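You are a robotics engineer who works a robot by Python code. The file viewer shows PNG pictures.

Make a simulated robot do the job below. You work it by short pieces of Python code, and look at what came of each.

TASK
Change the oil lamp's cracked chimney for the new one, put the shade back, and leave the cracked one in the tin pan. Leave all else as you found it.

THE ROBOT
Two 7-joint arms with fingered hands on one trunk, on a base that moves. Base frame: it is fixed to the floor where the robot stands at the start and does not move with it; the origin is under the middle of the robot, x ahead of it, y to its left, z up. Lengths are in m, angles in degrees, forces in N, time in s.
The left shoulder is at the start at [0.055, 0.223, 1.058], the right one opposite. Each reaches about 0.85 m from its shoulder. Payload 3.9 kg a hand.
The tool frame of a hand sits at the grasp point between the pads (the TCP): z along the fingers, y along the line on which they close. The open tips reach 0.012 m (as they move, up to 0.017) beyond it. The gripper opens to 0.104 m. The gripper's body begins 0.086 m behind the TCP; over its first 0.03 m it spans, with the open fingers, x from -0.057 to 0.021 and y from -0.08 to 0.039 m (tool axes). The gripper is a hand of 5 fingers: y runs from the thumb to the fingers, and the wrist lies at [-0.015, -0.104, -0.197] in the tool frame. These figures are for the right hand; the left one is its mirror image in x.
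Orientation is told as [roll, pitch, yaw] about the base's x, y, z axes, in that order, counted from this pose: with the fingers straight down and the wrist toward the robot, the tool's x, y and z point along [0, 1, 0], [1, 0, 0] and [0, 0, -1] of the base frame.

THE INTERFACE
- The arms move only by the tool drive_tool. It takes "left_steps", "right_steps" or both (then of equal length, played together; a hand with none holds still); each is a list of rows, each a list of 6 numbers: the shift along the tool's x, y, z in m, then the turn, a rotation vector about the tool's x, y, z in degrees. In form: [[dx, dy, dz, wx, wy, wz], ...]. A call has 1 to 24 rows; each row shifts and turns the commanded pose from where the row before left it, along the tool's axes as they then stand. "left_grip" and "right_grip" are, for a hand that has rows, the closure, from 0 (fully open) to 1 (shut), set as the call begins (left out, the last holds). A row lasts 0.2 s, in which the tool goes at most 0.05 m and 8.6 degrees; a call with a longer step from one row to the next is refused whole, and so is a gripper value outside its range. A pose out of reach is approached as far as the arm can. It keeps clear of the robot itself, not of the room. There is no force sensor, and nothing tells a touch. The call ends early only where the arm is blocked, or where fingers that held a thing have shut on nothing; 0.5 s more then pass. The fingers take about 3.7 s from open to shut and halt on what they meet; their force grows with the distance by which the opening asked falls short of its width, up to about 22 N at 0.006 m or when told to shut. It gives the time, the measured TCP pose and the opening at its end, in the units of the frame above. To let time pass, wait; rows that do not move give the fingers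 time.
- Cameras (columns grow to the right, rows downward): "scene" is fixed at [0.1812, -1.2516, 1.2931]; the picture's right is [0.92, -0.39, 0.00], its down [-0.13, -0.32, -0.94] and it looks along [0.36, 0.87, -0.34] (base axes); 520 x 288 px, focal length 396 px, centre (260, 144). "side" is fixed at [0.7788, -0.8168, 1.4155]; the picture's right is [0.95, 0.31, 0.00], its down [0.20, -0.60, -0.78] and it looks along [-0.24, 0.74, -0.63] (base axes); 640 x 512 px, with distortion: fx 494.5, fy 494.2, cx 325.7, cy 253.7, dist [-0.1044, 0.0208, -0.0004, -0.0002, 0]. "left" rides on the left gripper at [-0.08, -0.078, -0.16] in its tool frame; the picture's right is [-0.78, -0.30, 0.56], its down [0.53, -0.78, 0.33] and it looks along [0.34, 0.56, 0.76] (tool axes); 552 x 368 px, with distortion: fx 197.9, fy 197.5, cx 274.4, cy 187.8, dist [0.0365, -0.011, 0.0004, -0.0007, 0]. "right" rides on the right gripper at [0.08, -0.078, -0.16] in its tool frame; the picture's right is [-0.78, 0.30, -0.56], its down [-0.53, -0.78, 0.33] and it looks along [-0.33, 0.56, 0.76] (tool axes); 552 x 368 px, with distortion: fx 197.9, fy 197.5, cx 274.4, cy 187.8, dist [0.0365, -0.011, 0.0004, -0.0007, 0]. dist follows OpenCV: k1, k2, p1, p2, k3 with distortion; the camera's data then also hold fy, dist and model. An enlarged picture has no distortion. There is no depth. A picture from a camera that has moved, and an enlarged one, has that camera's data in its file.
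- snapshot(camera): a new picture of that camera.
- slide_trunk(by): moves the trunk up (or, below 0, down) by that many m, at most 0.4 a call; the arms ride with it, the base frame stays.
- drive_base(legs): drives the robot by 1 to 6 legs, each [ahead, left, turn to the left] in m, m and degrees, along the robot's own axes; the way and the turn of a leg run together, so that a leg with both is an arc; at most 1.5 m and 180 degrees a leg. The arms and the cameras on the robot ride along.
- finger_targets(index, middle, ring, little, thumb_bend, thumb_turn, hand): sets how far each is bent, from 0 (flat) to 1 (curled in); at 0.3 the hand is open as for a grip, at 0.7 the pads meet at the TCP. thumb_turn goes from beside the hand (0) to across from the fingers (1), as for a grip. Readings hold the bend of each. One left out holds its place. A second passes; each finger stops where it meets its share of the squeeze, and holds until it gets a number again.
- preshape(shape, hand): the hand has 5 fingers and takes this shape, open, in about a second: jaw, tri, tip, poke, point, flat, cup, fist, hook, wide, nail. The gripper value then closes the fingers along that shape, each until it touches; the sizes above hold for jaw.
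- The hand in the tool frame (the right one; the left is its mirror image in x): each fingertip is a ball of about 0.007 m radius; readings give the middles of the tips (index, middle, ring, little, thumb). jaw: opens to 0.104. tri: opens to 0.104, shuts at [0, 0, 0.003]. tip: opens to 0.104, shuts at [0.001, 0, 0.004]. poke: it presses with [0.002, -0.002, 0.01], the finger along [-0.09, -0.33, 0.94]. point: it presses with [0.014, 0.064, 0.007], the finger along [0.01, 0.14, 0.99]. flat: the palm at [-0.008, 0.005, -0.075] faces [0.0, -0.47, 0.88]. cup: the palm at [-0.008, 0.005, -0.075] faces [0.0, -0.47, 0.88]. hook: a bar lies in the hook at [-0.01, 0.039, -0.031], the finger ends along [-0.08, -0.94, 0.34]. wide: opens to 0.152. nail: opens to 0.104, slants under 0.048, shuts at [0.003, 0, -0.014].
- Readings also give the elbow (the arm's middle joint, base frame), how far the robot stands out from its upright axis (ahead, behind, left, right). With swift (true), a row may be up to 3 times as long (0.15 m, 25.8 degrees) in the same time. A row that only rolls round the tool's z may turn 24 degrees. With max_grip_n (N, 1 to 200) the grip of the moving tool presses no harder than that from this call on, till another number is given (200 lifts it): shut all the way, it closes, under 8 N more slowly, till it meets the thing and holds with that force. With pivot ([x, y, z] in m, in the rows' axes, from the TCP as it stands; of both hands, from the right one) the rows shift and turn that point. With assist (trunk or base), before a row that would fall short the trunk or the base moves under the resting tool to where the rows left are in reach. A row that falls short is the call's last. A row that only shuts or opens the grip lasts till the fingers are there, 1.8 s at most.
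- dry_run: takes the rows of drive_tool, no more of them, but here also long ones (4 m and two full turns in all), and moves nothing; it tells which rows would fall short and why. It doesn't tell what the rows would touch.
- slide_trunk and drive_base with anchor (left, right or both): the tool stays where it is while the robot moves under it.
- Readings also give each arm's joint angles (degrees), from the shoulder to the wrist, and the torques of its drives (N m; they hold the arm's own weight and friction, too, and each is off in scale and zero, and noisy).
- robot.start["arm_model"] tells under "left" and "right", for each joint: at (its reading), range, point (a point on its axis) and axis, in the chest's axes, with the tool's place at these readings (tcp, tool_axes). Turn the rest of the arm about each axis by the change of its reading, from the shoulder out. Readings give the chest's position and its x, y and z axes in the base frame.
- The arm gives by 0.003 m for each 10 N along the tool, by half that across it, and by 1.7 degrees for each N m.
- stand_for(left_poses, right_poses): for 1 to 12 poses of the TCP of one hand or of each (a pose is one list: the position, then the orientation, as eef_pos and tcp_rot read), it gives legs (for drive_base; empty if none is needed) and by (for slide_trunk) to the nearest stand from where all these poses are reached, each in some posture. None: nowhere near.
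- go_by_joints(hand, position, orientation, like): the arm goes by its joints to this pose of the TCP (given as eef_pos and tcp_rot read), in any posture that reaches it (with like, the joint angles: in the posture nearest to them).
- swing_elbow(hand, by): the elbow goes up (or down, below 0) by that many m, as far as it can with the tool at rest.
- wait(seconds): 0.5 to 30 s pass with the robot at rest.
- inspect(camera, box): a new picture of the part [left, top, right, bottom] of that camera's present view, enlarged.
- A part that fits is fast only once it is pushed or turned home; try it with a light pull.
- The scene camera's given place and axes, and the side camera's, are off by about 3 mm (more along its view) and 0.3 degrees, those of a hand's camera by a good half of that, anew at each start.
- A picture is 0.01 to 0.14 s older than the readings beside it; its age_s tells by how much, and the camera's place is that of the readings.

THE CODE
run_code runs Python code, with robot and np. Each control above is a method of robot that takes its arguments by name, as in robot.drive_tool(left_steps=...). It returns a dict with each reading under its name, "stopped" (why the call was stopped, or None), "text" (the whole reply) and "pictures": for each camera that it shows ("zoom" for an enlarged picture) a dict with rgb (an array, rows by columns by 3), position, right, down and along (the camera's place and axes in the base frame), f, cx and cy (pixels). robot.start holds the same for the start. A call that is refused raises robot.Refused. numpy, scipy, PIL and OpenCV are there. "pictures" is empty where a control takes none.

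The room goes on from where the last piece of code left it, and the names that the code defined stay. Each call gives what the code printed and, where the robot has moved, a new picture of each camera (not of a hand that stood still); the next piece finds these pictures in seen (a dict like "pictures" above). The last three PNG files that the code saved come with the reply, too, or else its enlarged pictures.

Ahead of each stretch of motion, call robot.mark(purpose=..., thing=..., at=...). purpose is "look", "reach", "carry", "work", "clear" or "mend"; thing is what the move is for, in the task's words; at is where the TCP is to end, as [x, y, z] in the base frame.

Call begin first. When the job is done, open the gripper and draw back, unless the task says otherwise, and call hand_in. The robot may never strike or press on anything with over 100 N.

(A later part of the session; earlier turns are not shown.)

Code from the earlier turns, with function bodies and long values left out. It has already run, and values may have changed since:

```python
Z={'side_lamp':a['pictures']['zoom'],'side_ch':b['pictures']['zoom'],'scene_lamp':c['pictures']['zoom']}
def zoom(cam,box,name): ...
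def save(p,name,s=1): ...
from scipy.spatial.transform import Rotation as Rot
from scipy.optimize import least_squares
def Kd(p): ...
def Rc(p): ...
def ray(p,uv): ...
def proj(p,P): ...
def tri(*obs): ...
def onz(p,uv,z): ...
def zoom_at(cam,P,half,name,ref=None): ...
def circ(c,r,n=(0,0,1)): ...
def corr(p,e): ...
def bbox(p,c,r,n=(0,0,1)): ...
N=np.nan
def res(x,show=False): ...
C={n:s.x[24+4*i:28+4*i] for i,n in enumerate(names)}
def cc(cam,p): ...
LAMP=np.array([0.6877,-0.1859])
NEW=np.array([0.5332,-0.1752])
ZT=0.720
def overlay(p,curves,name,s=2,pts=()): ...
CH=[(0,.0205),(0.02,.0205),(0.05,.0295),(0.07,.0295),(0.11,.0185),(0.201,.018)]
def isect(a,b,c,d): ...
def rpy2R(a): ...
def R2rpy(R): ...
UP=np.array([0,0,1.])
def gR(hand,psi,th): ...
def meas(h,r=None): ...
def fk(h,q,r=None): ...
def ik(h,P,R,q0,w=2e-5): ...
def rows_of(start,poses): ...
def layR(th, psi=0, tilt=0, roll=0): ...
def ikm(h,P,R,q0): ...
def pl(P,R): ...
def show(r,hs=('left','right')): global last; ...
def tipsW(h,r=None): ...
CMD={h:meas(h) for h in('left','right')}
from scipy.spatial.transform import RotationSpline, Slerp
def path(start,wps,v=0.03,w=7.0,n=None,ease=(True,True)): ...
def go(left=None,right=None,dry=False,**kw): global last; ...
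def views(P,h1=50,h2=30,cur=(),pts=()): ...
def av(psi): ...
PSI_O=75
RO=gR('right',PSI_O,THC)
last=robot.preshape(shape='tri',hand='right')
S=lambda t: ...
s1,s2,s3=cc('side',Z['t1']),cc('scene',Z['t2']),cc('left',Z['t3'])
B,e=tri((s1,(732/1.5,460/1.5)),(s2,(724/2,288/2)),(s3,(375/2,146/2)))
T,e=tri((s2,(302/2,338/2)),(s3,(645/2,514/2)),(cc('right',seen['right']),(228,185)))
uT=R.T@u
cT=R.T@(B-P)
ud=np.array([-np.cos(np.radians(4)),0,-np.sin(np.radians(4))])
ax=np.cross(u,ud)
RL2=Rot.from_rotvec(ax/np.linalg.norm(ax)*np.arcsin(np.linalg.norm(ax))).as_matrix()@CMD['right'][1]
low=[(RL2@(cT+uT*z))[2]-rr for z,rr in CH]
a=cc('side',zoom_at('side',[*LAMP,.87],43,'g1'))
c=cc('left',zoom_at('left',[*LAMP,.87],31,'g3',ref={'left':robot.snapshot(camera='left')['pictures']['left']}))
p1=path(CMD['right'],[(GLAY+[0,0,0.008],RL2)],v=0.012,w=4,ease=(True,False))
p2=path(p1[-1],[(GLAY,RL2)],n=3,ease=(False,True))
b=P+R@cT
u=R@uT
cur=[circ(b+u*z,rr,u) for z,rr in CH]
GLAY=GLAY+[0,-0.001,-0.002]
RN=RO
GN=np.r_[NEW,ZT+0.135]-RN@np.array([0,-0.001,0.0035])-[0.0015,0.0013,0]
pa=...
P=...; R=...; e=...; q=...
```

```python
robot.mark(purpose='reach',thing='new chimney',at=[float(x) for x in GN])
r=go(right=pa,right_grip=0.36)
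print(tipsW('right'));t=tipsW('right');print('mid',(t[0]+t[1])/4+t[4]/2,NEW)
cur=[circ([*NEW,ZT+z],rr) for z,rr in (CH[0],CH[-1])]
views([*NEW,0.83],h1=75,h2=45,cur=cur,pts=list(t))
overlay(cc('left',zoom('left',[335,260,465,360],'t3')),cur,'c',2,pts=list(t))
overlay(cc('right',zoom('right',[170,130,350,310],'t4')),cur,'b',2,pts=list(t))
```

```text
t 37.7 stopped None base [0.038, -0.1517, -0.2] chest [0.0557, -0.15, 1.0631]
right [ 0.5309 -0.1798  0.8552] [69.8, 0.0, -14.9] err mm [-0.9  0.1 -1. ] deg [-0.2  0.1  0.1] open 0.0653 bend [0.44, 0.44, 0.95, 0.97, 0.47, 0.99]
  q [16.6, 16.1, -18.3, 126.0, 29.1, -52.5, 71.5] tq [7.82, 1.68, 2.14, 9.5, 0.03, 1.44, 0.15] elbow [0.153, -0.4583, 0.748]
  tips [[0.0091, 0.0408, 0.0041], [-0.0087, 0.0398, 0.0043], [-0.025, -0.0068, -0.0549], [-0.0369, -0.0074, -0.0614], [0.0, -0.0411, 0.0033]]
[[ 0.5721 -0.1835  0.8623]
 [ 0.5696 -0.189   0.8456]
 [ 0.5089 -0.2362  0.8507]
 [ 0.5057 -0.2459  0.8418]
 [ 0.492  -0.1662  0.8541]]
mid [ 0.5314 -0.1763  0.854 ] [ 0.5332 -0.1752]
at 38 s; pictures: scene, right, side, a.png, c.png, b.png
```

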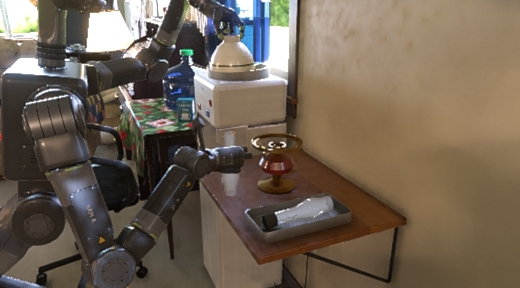

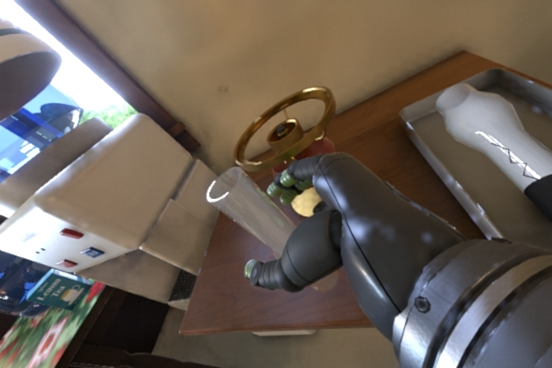

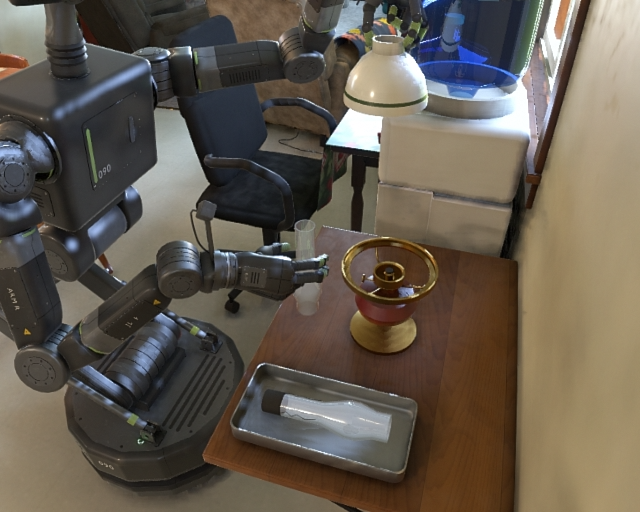

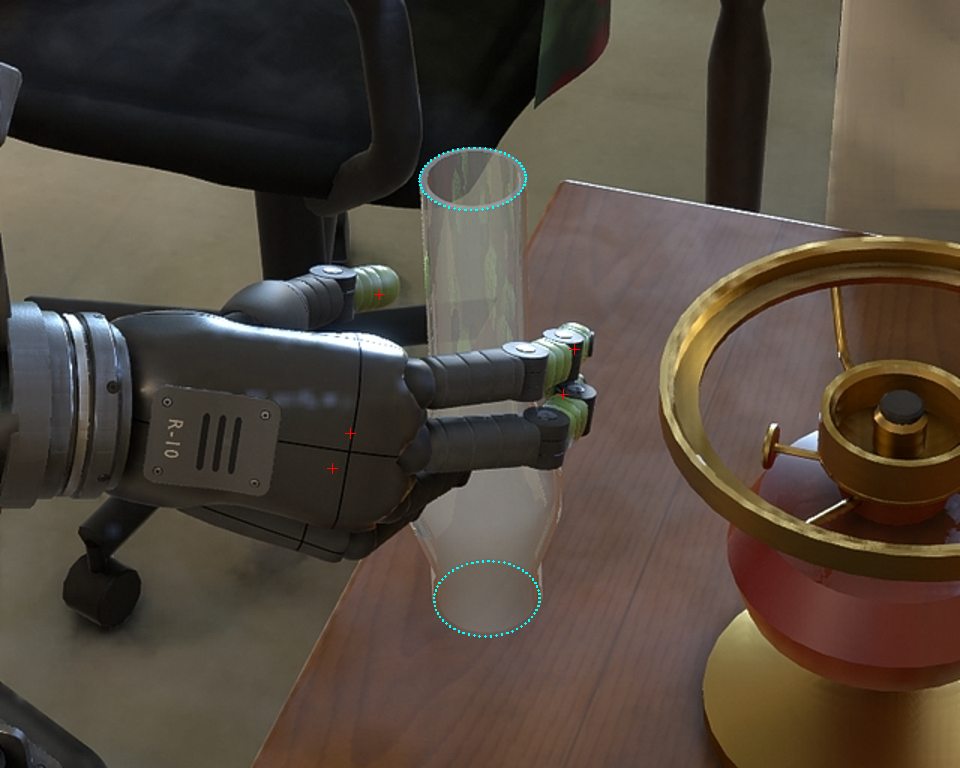

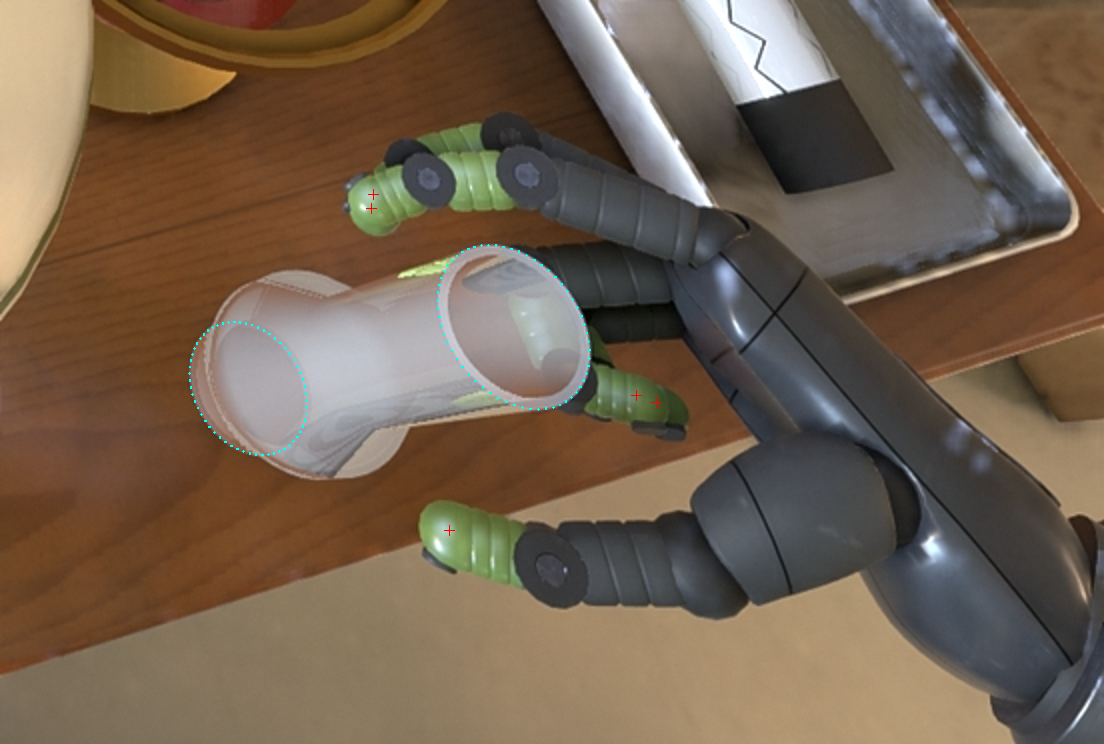

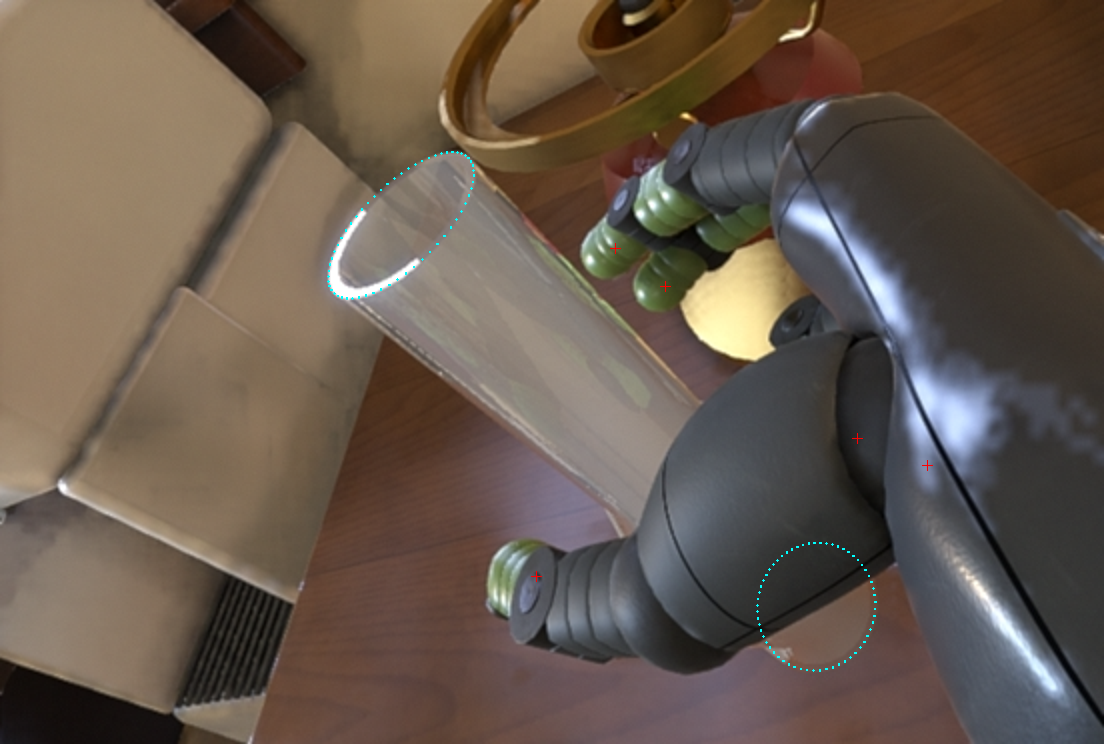

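```python
GN=GN+[0.003,0.0005,0]
robot.mark(purpose='reach',thing='new chimney',at=[float(x) for x in GN])
r=go(right=path(CMD['right'],[(GN,RN)],n=2),right_grip=0.55)
t=tipsW('right');print('mid',(t[0]+t[1])/4+t[4]/2,NEW)
r=go(right=[CMD['right']],right_grip=1.0,max_grip_n=11)
t=tipsW('right');print(t)
views([*NEW,0.83],h1=75,h2=45,cur=cur,pts=list(t))
overlay(cc('left',zoom('left',[335,260,465,360],'t3')),cur,'c',2,pts=list(t))
```

```text
t 38.5 stopped None base [0.038, -0.1517, -0.2] chest [0.0557, -0.1499, 1.0631]
right [ 0.5343 -0.1753  0.8562] [69.7, 0.0, -14.9] err mm [-0.5  4.1  0. ] deg [-0.3  0.1  0.1] open 0.0492 bend [0.52, 0.5, 0.95, 0.97, 0.51, 1.0]
  q [17.1, 15.8, -18.5, 125.3, 29.0, -52.4, 71.4] tq [8.47, 0.91, 2.08, 9.95, -0.06, 1.31, 0.18] elbow [0.1558, -0.4562, 0.7501]
  tips [[0.0099, 0.0311, 0.0043], [-0.0091, 0.0335, 0.0042], [-0.025, -0.0068, -0.0549], [-0.0369, -0.0074, -0.0614], [0.0008, -0.032, 0.0027]]
mid [ 0.5353 -0.172   0.8556] [ 0.5332 -0.1752]
t 40.3 stopped None base [0.038, -0.1517, -0.2] chest [0.0557, -0.1499, 1.0631]
right [ 0.5342 -0.1753  0.8562] [69.8, 0.0, -14.9] err mm [-0.6  4.1  0. ] deg [-0.2  0.1  0.1] open 0.0282 bend [0.6, 0.6, 0.99, 1.0, 0.57, 1.0]
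  q [17.1, 15.8, -18.5, 125.3, 29.0, -52.4, 71.4] tq [8.51, 1.03, 2.09, 9.94, -0.01, 1.26, 0.17] elbow [0.1558, -0.4562, 0.7501]
  tips [[0.0096, 0.0189, 0.0043], [-0.0085, 0.0193, 0.0023], [-0.0241, -0.0067, -0.0608], [-0.0357, -0.0061, -0.0672], [-0.0006, -0.0257, 0.0031]]
[[ 0.5544 -0.1731  0.8637]
 [ 0.5527 -0.181   0.8474]
 [ 0.5109 -0.2368  0.8546]
 [ 0.5089 -0.2466  0.8459]
 [ 0.5101 -0.1661  0.8546]]
at 40 s; pictures: scene, right, side, a.png, b.png, c.png
```

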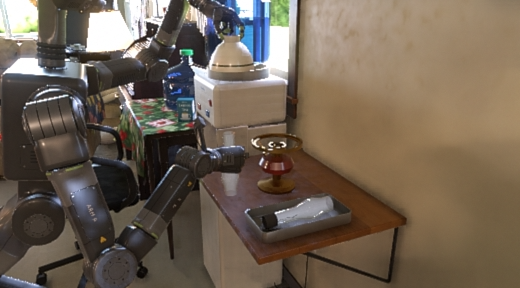

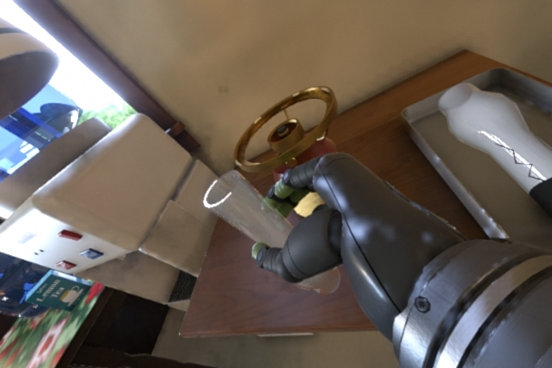

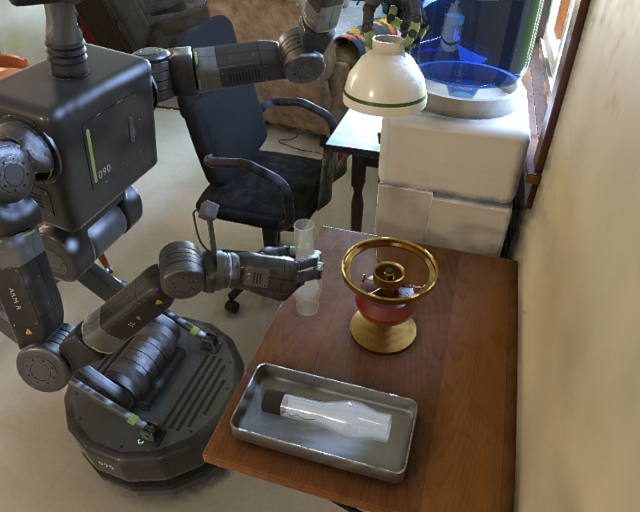

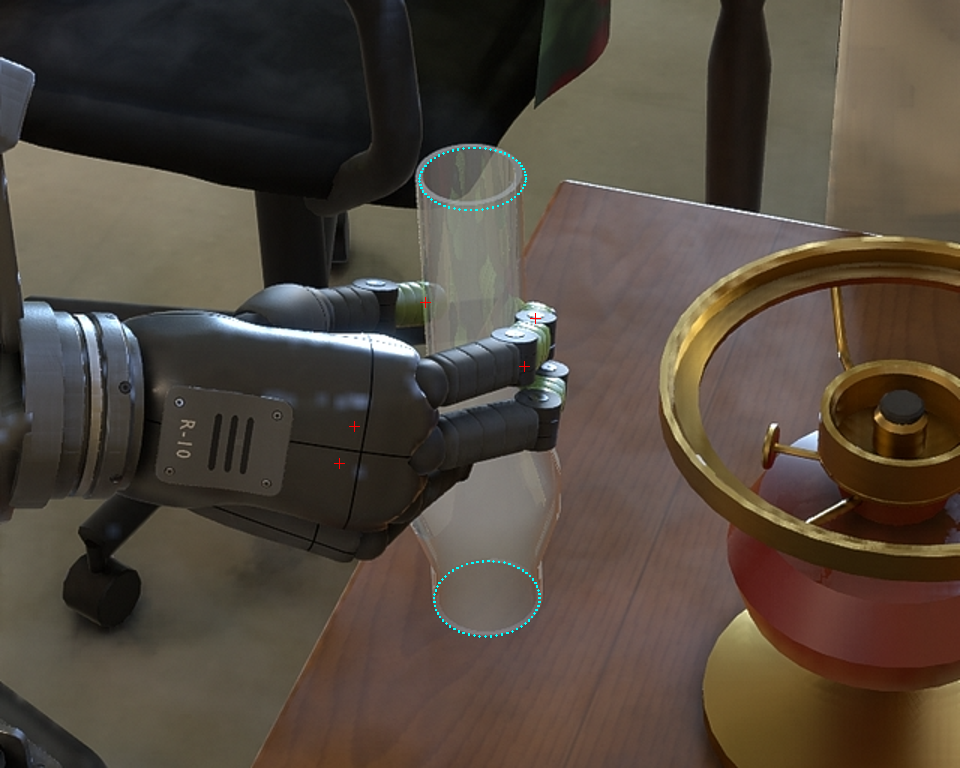

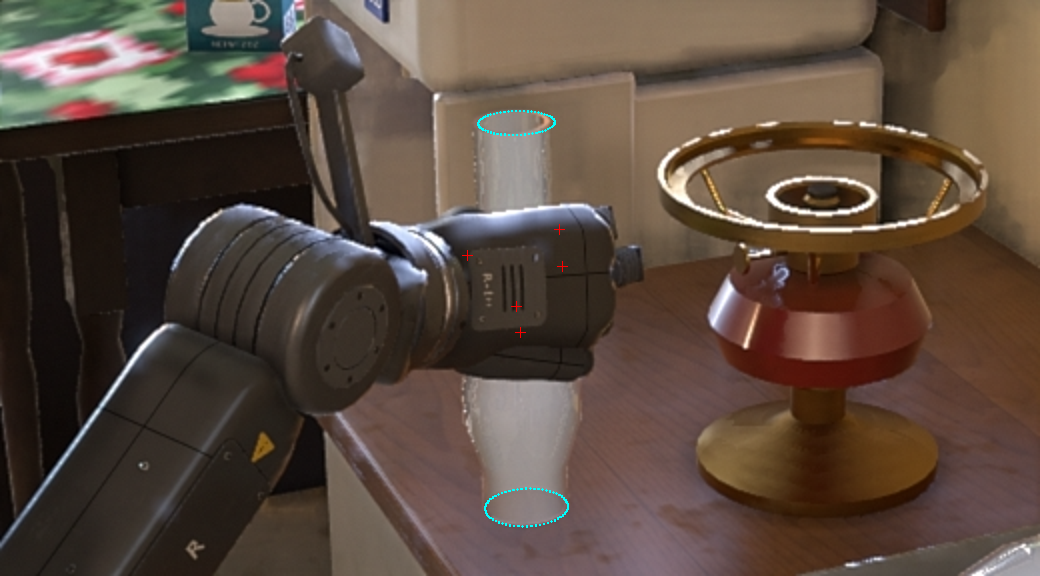

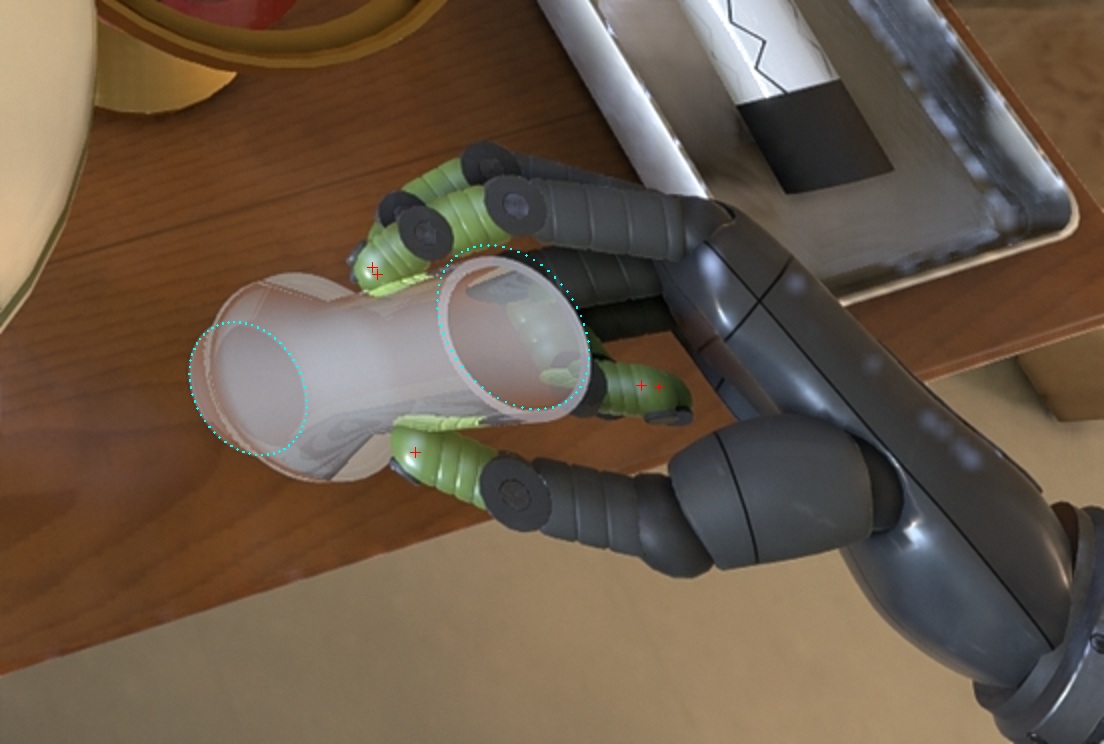

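```python
off=GN-np.r_[NEW,ZT]+[-0.001,0.002,0]
OVER=np.r_[LAMP,0.887]+off
robot.mark(purpose='carry',thing='new chimney',at=[float(x) for x in np.r_[LAMP,0.851]+off])
pa=path(CMD['right'],[(GN+[0,0,0.13],RN),(GN+[0.015,0,0.175],RN),(GN+[0.06,-0.004,0.19],RN),(OVER+[-0.025,0.002,0.016],RN),(OVER,RN)],v=0.022)
for P,R in pa: b=P-off;print(b,np.linalg.norm(b[:2]-LAMP).round(3))
r=go(right=pa)
P,R=meas('right')
cur=[circ([*LAMP,0.887+z],rr) for z,rr in (CH[0],CH[-1])]
save(zoom_at('side',[*LAMP,.885],43,'t1'),'a',1.5)
save(zoom_at('scene',[*LAMP,.885],24,'t2'),'b',2)
save(zoom('left',[325,165,435,260],'t3'),'c',2)
```

```text
[ 0.5342 -0.1772  0.7276] 0.154
[ 0.5342 -0.1772  0.7427] 0.154
[ 0.5342 -0.1772  0.7642] 0.154
[ 0.5342 -0.1772  0.7858] 0.154
[ 0.5342 -0.1772  0.8074] 0.154
[ 0.5342 -0.1772  0.8289] 0.154
[ 0.5342 -0.1772  0.8505] 0.154
[ 0.5377 -0.1772  0.8717] 0.15
[ 0.5463 -0.1772  0.8914] 0.142
[ 0.5638 -0.1783  0.9035] 0.124
[ 0.5844 -0.1805  0.9092] 0.103
[ 0.6059 -0.1818  0.9098] 0.082
[ 0.6274 -0.1825  0.9083] 0.06
[ 0.6488 -0.1832  0.9055] 0.039
[ 0.6696 -0.1843  0.9005] 0.018
[ 0.6819 -0.1854  0.8919] 0.006
[ 0.6877 -0.1859  0.887 ] 0.0
t 44.1 stopped None base [0.038, -0.1517, -0.2] chest [0.0577, -0.149, 1.0654]
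right [ 0.69   -0.1858  1.0231] [69.8, -0.1, -14.8] err mm [ 1.7  2.3 -0.1] deg [-0.2 -0.   0.2] open 0.0274 bend [0.6, 0.6, 1.0, 1.0, 0.58, 1.0]
  q [57.4, 12.1, -17.1, 98.3, 40.6, -65.7, 72.3] tq [16.86, 0.86, 3.07, 8.02, -0.07, 1.62, 0.17] elbow [0.3482, -0.4344, 0.8582]
  tips [[0.0096, 0.0189, 0.0043], [-0.0087, 0.0193, 0.0042], [-0.025, -0.0038, -0.0662], [-0.0371, -0.0051, -0.0705], [-0.0006, -0.0257, 0.0031]]
at 44 s; pictures: scene, right, side, a.png, b.png, c.png
```

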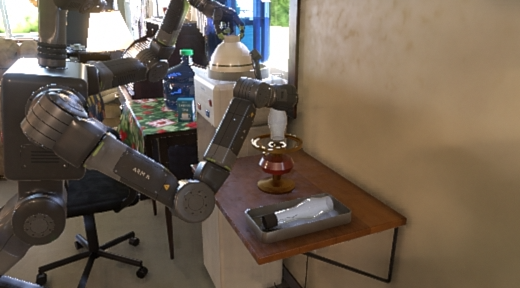

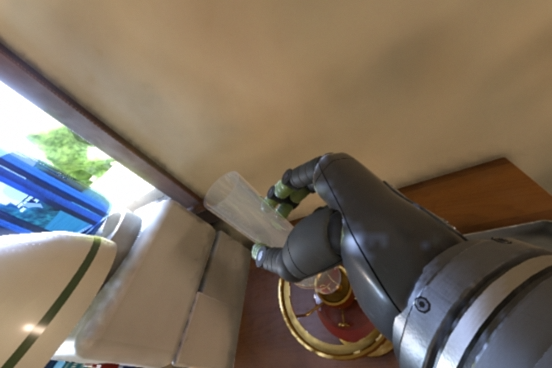

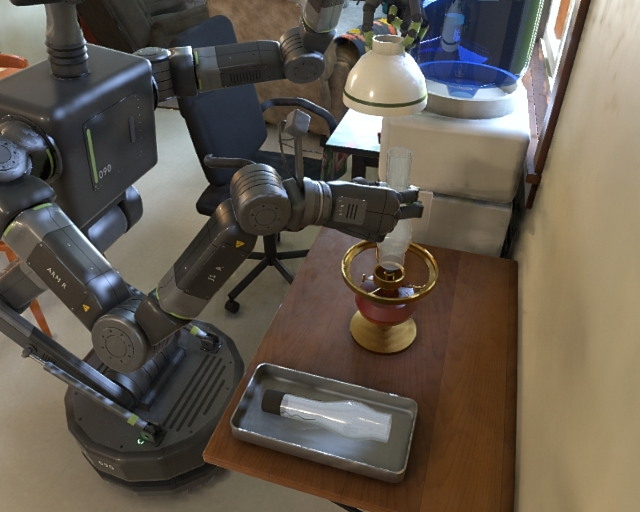

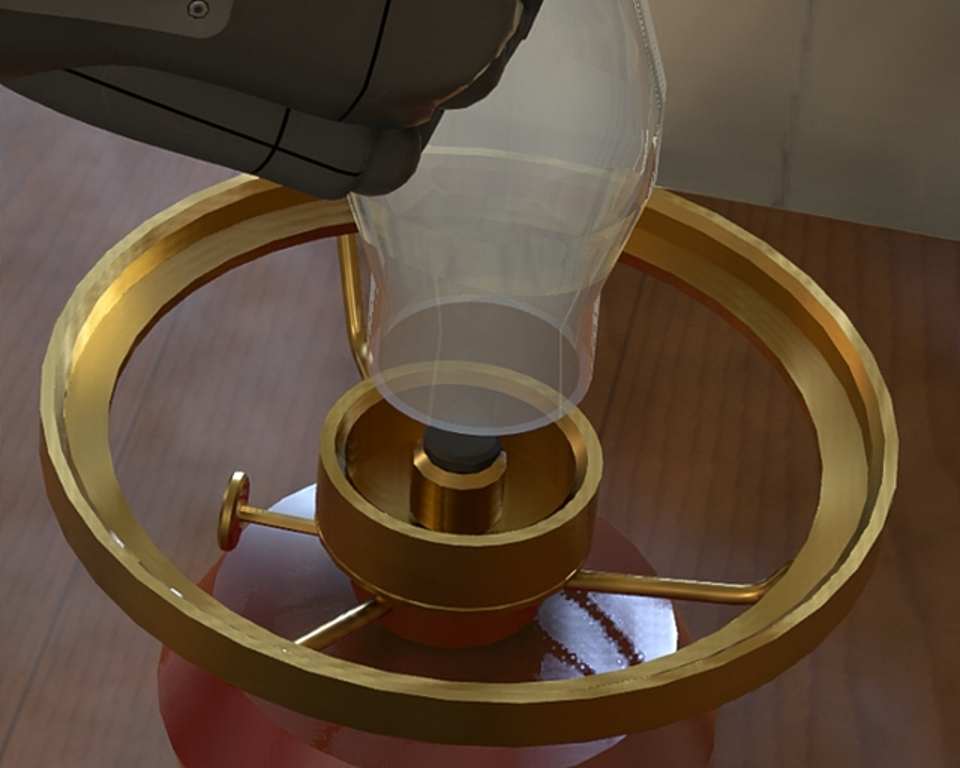

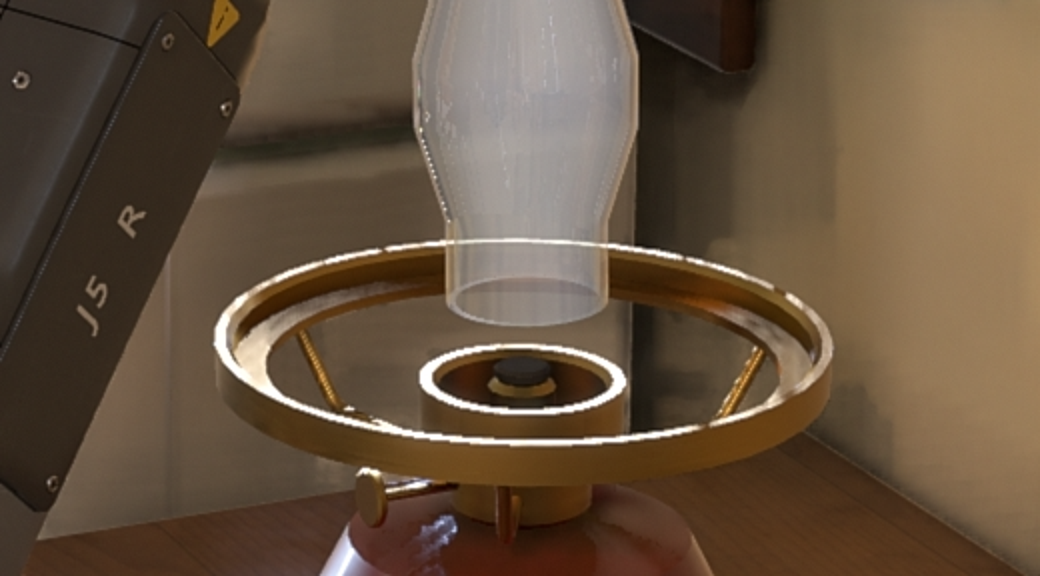

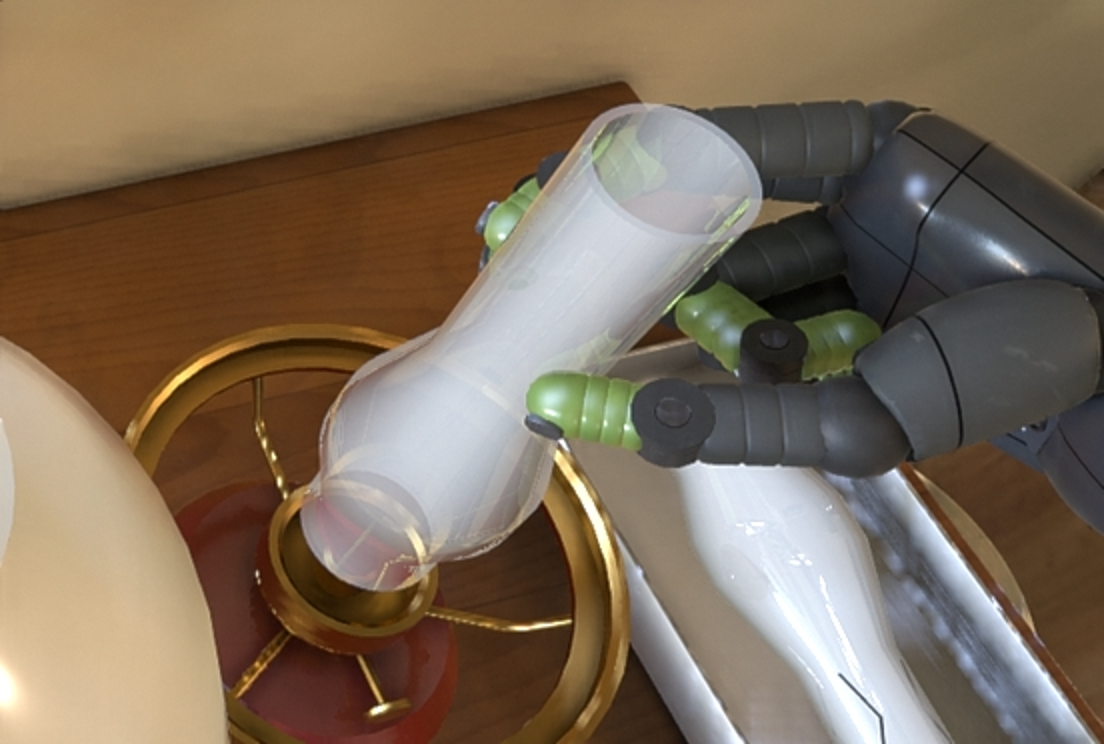

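```python
def fitc(obs,c0,r=None):
    def f(x):
        o=[]
        for p,s,bb in obs:
            d=bbox(p,x[:3],r or x[3])*s-np.array(bb);o+=list(d[~np.isnan(d)])
        return np.array(o)
    s=least_squares(f,np.array(c0[:3] if r else c0,float),x_scale=.001);return s.x,np.abs(s.fun).max().round(1)
s1,s2,s3=cc('side',Z['t1']),cc('scene',Z['t2']),cc('left',Z['t3'])
cup,e=fitc([(s1,1.5,[318,603,361,546]),(s2,2,[419,627,344,416]),(s3,2,[268,439,N,638])],[*LAMP,.866,.027]);print('cup',cup,e)
B,e=fitc([(s1,1.5,[368,591,295,436]),(s2,2,[447,608,274,327]),(s3,2,[301,433,469,591])],[*LAMP,.887,.02]);print('foot',B,e)
save(zoom_at('side',[*LAMP,1.07],43,'t4'),'a',1.5)
save(zoom('right',[180,150,290,230],'t5'),'b',2)
```

```text
cup [ 0.6876 -0.1863  0.8668  0.0273] 1.0
foot [ 0.6891 -0.1846  0.8878  0.0209] 2.8
at 44 s; pictures: a.png, b.png
```

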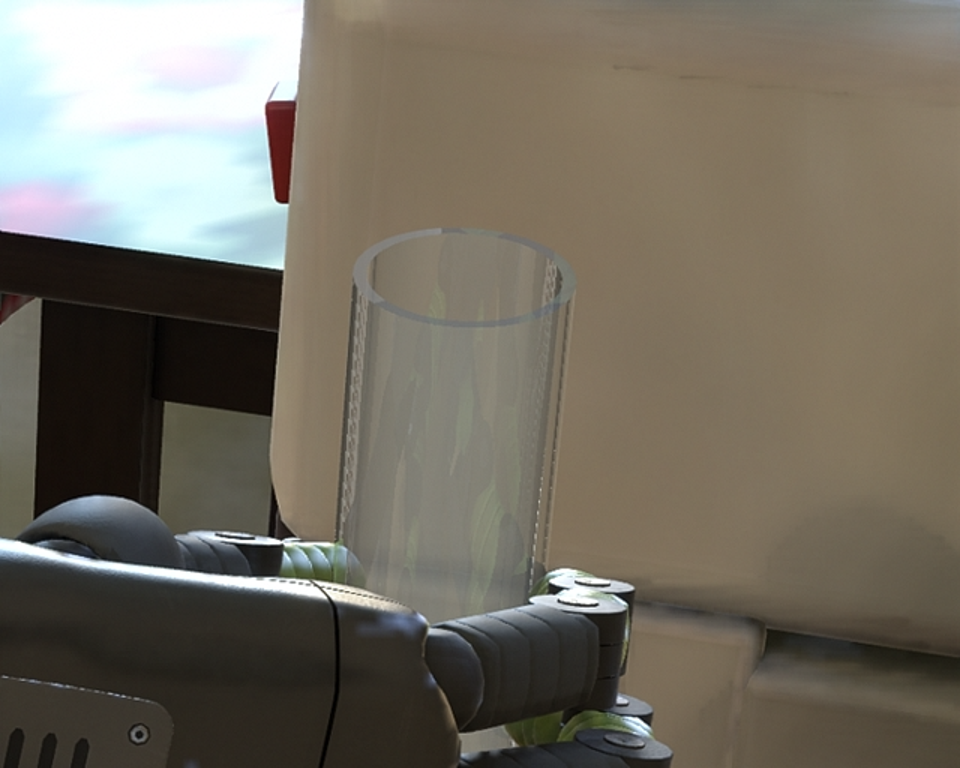

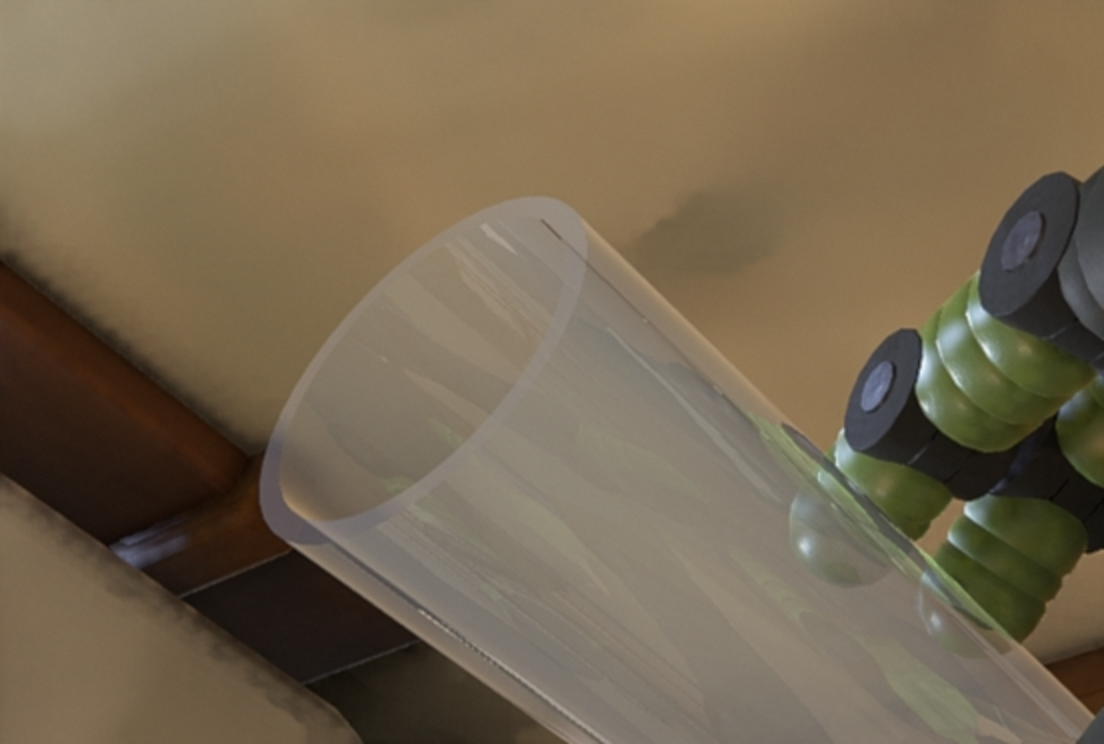

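```python
T,e=fitc([(cc('side',Z['t4']),1.5,[352,577,228,327]),(cc('right',Z['t5']),2,[260,588,196,545]),(s3,2,[586,762,103,237])],[*LAMP,1.088,.018]);print('top',T,e)
u=(T[:3]-B[:3]);print(np.linalg.norm(u));u/=np.linalg.norm(u);print('tilt',np.degrees(u[:2]))
P,R=meas('right');uT=R.T@u;cT=R.T@(B[:3]-P)
assert np.degrees(np.linalg.norm(u[:2]))<3
dR=Rot.from_rotvec(np.cross(u,UP)).as_matrix()
RI=dR@CMD['right'][1]
Pdes=np.r_[cup[:2],0.871]-dR@R@cT
tgt=CMD['right'][0]+(Pdes-P)
r=go(right=path(CMD['right'],[(tgt,RI)],n=4))
P,R=meas('right');b=P+R@cT;print('foot',b,b[:2]-cup[:2],np.degrees((R@uT)[:2]))
cur=[circ([*cup[:2],b[2]],.0207)]
overlay(cc('side',zoom_at('side',[*LAMP,.885],43,'t1')),cur,'a',1.5)
overlay(cc('scene',zoom_at('scene',[*LAMP,.885],24,'t2')),cur,'b',2)
overlay(cc('left',zoom('left',[315,205,407,267],'t3')),cur,'c',2)
```

```text
top [ 0.6853 -0.1831  1.0887  0.0181] 6.7
0.2008780606188783
tilt [-1.0832  0.4335]
t 45.3 stopped None base [0.038, -0.1517, -0.2] chest [0.0576, -0.149, 1.0654]
right [ 0.6901 -0.189   1.006 ] [69.8, 1.0, -14.9] err mm [ 0.8  1.8 -0.3] deg [-0.4 -0.1  0.1] open 0.0274 bend [0.6, 0.6, 1.0, 1.0, 0.58, 1.0]
  q [55.6, 12.3, -16.9, 98.0, 40.9, -64.7, 71.7] tq [17.27, 1.09, 3.06, 8.56, 0.07, 1.59, 0.18] elbow [0.3407, -0.4349, 0.8519]
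  tips [[0.0096, 0.0189, 0.0043], [-0.0087, 0.0193, 0.0042], [-0.025, -0.0038, -0.0662], [-0.0371, -0.0051, -0.0705], [-0.0006, -0.0257, 0.0031]]
foot [ 0.6867 -0.1871  0.8708] [-0.0008 -0.0009] [-0.0196  0.1525]
at 45 s; pictures: scene, right, side, a.png, b.png, c.png
```

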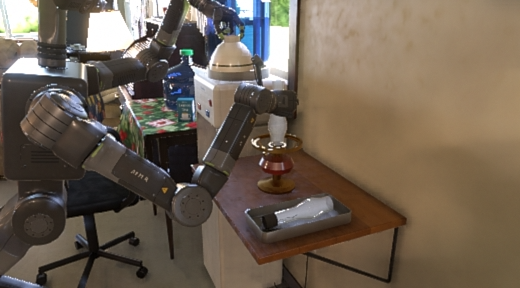

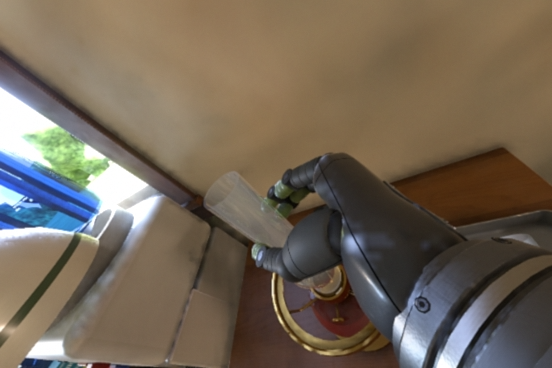

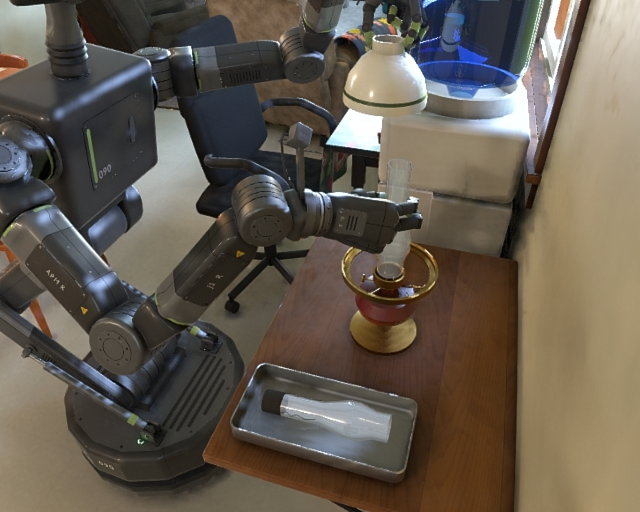

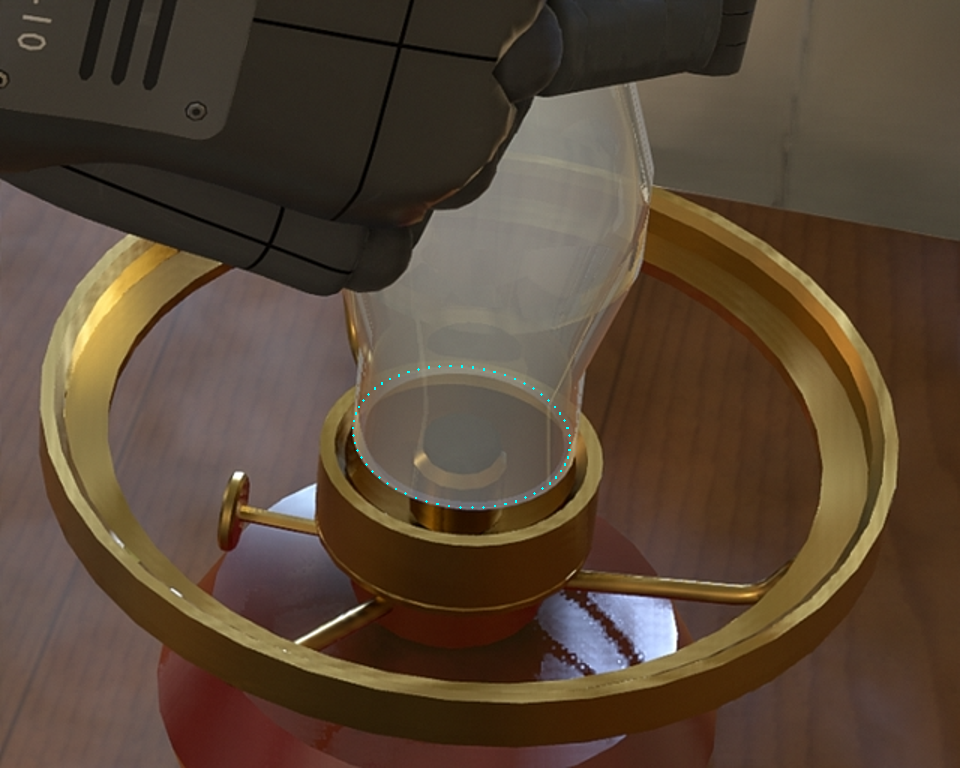

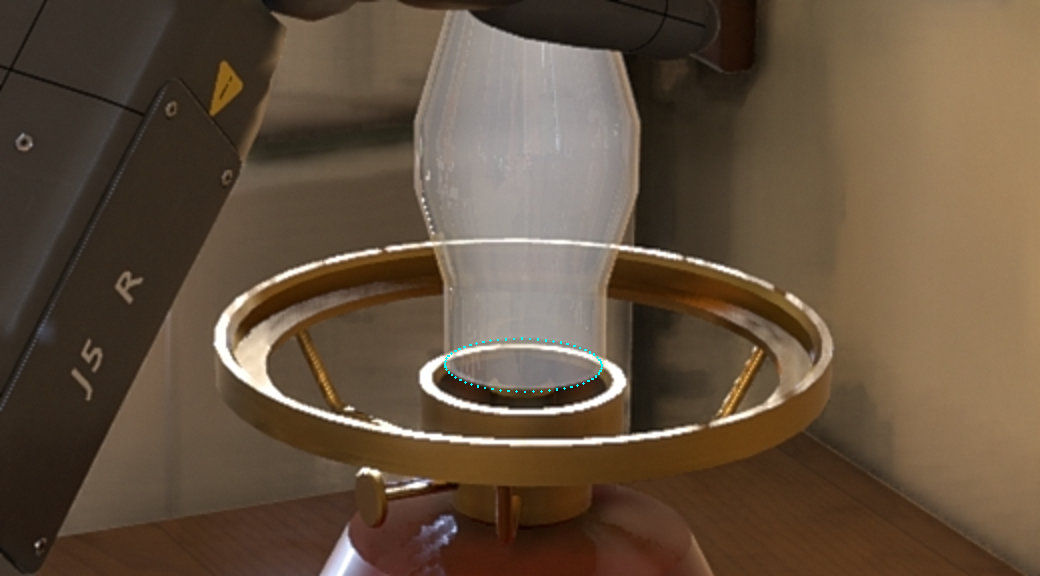

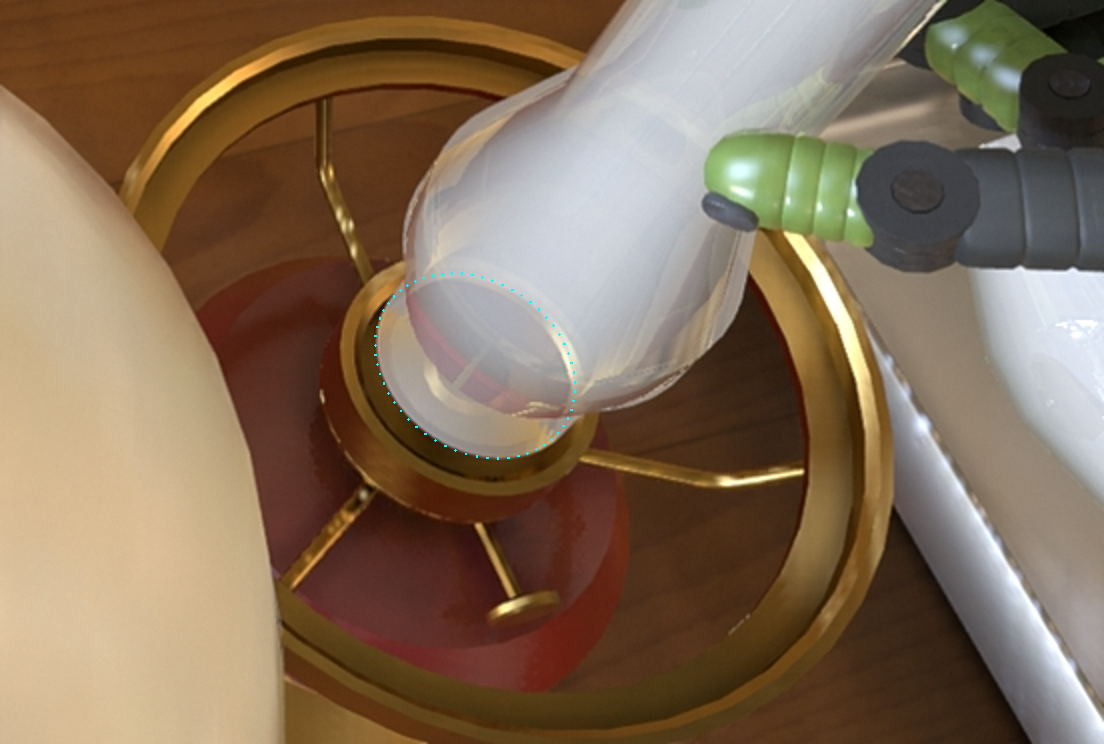

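```python
tgt=CMD['right'][0]+[0,0,-0.0218]
robot.mark(purpose='carry',thing='new chimney',at=[float(x) for x in tgt])
r=go(right=path(CMD['right'],[(tgt,RI)],n=7))
P,R=meas('right');b=P+R@cT;print('foot',b,b[:2]-cup[:2],np.degrees((R@uT)[:2]))
cur=[circ(C[n][:3],C[n][3]) for n in('old','ring')]
views([*LAMP,0.95],h1=70,h2=40,cur=cur)
overlay(cc('left',zoom('left',[320,170,450,280],'t3')),cur,'c',2)
```

```text
t 46.9 stopped None base [0.038, -0.1517, -0.2] chest [0.0575, -0.149, 1.0654]
right [ 0.6899 -0.1898  0.9862] [69.8, 1.0, -15.0] err mm [0.6 1.  1.7] deg [-0.4 -0.1  0. ] open 0.0274 bend [0.6, 0.6, 1.0, 1.0, 0.58, 1.0]
  q [52.9, 12.5, -17.0, 98.0, 40.9, -62.4, 70.4] tq [16.21, 1.04, 2.74, 9.06, -0.04, 1.4, 0.2] elbow [0.3306, -0.4381, 0.8407]
  tips [[0.0096, 0.0189, 0.0043], [-0.0087, 0.0193, 0.0042], [-0.025, -0.0038, -0.0662], [-0.0371, -0.0051, -0.0705], [-0.0006, -0.0257, 0.0031]]
foot [ 0.6865 -0.1879  0.851 ] [-0.001  -0.0017] [-0.0193  0.1526]
at 47 s; pictures: scene, right, side, a.png, b.png, c.png
```

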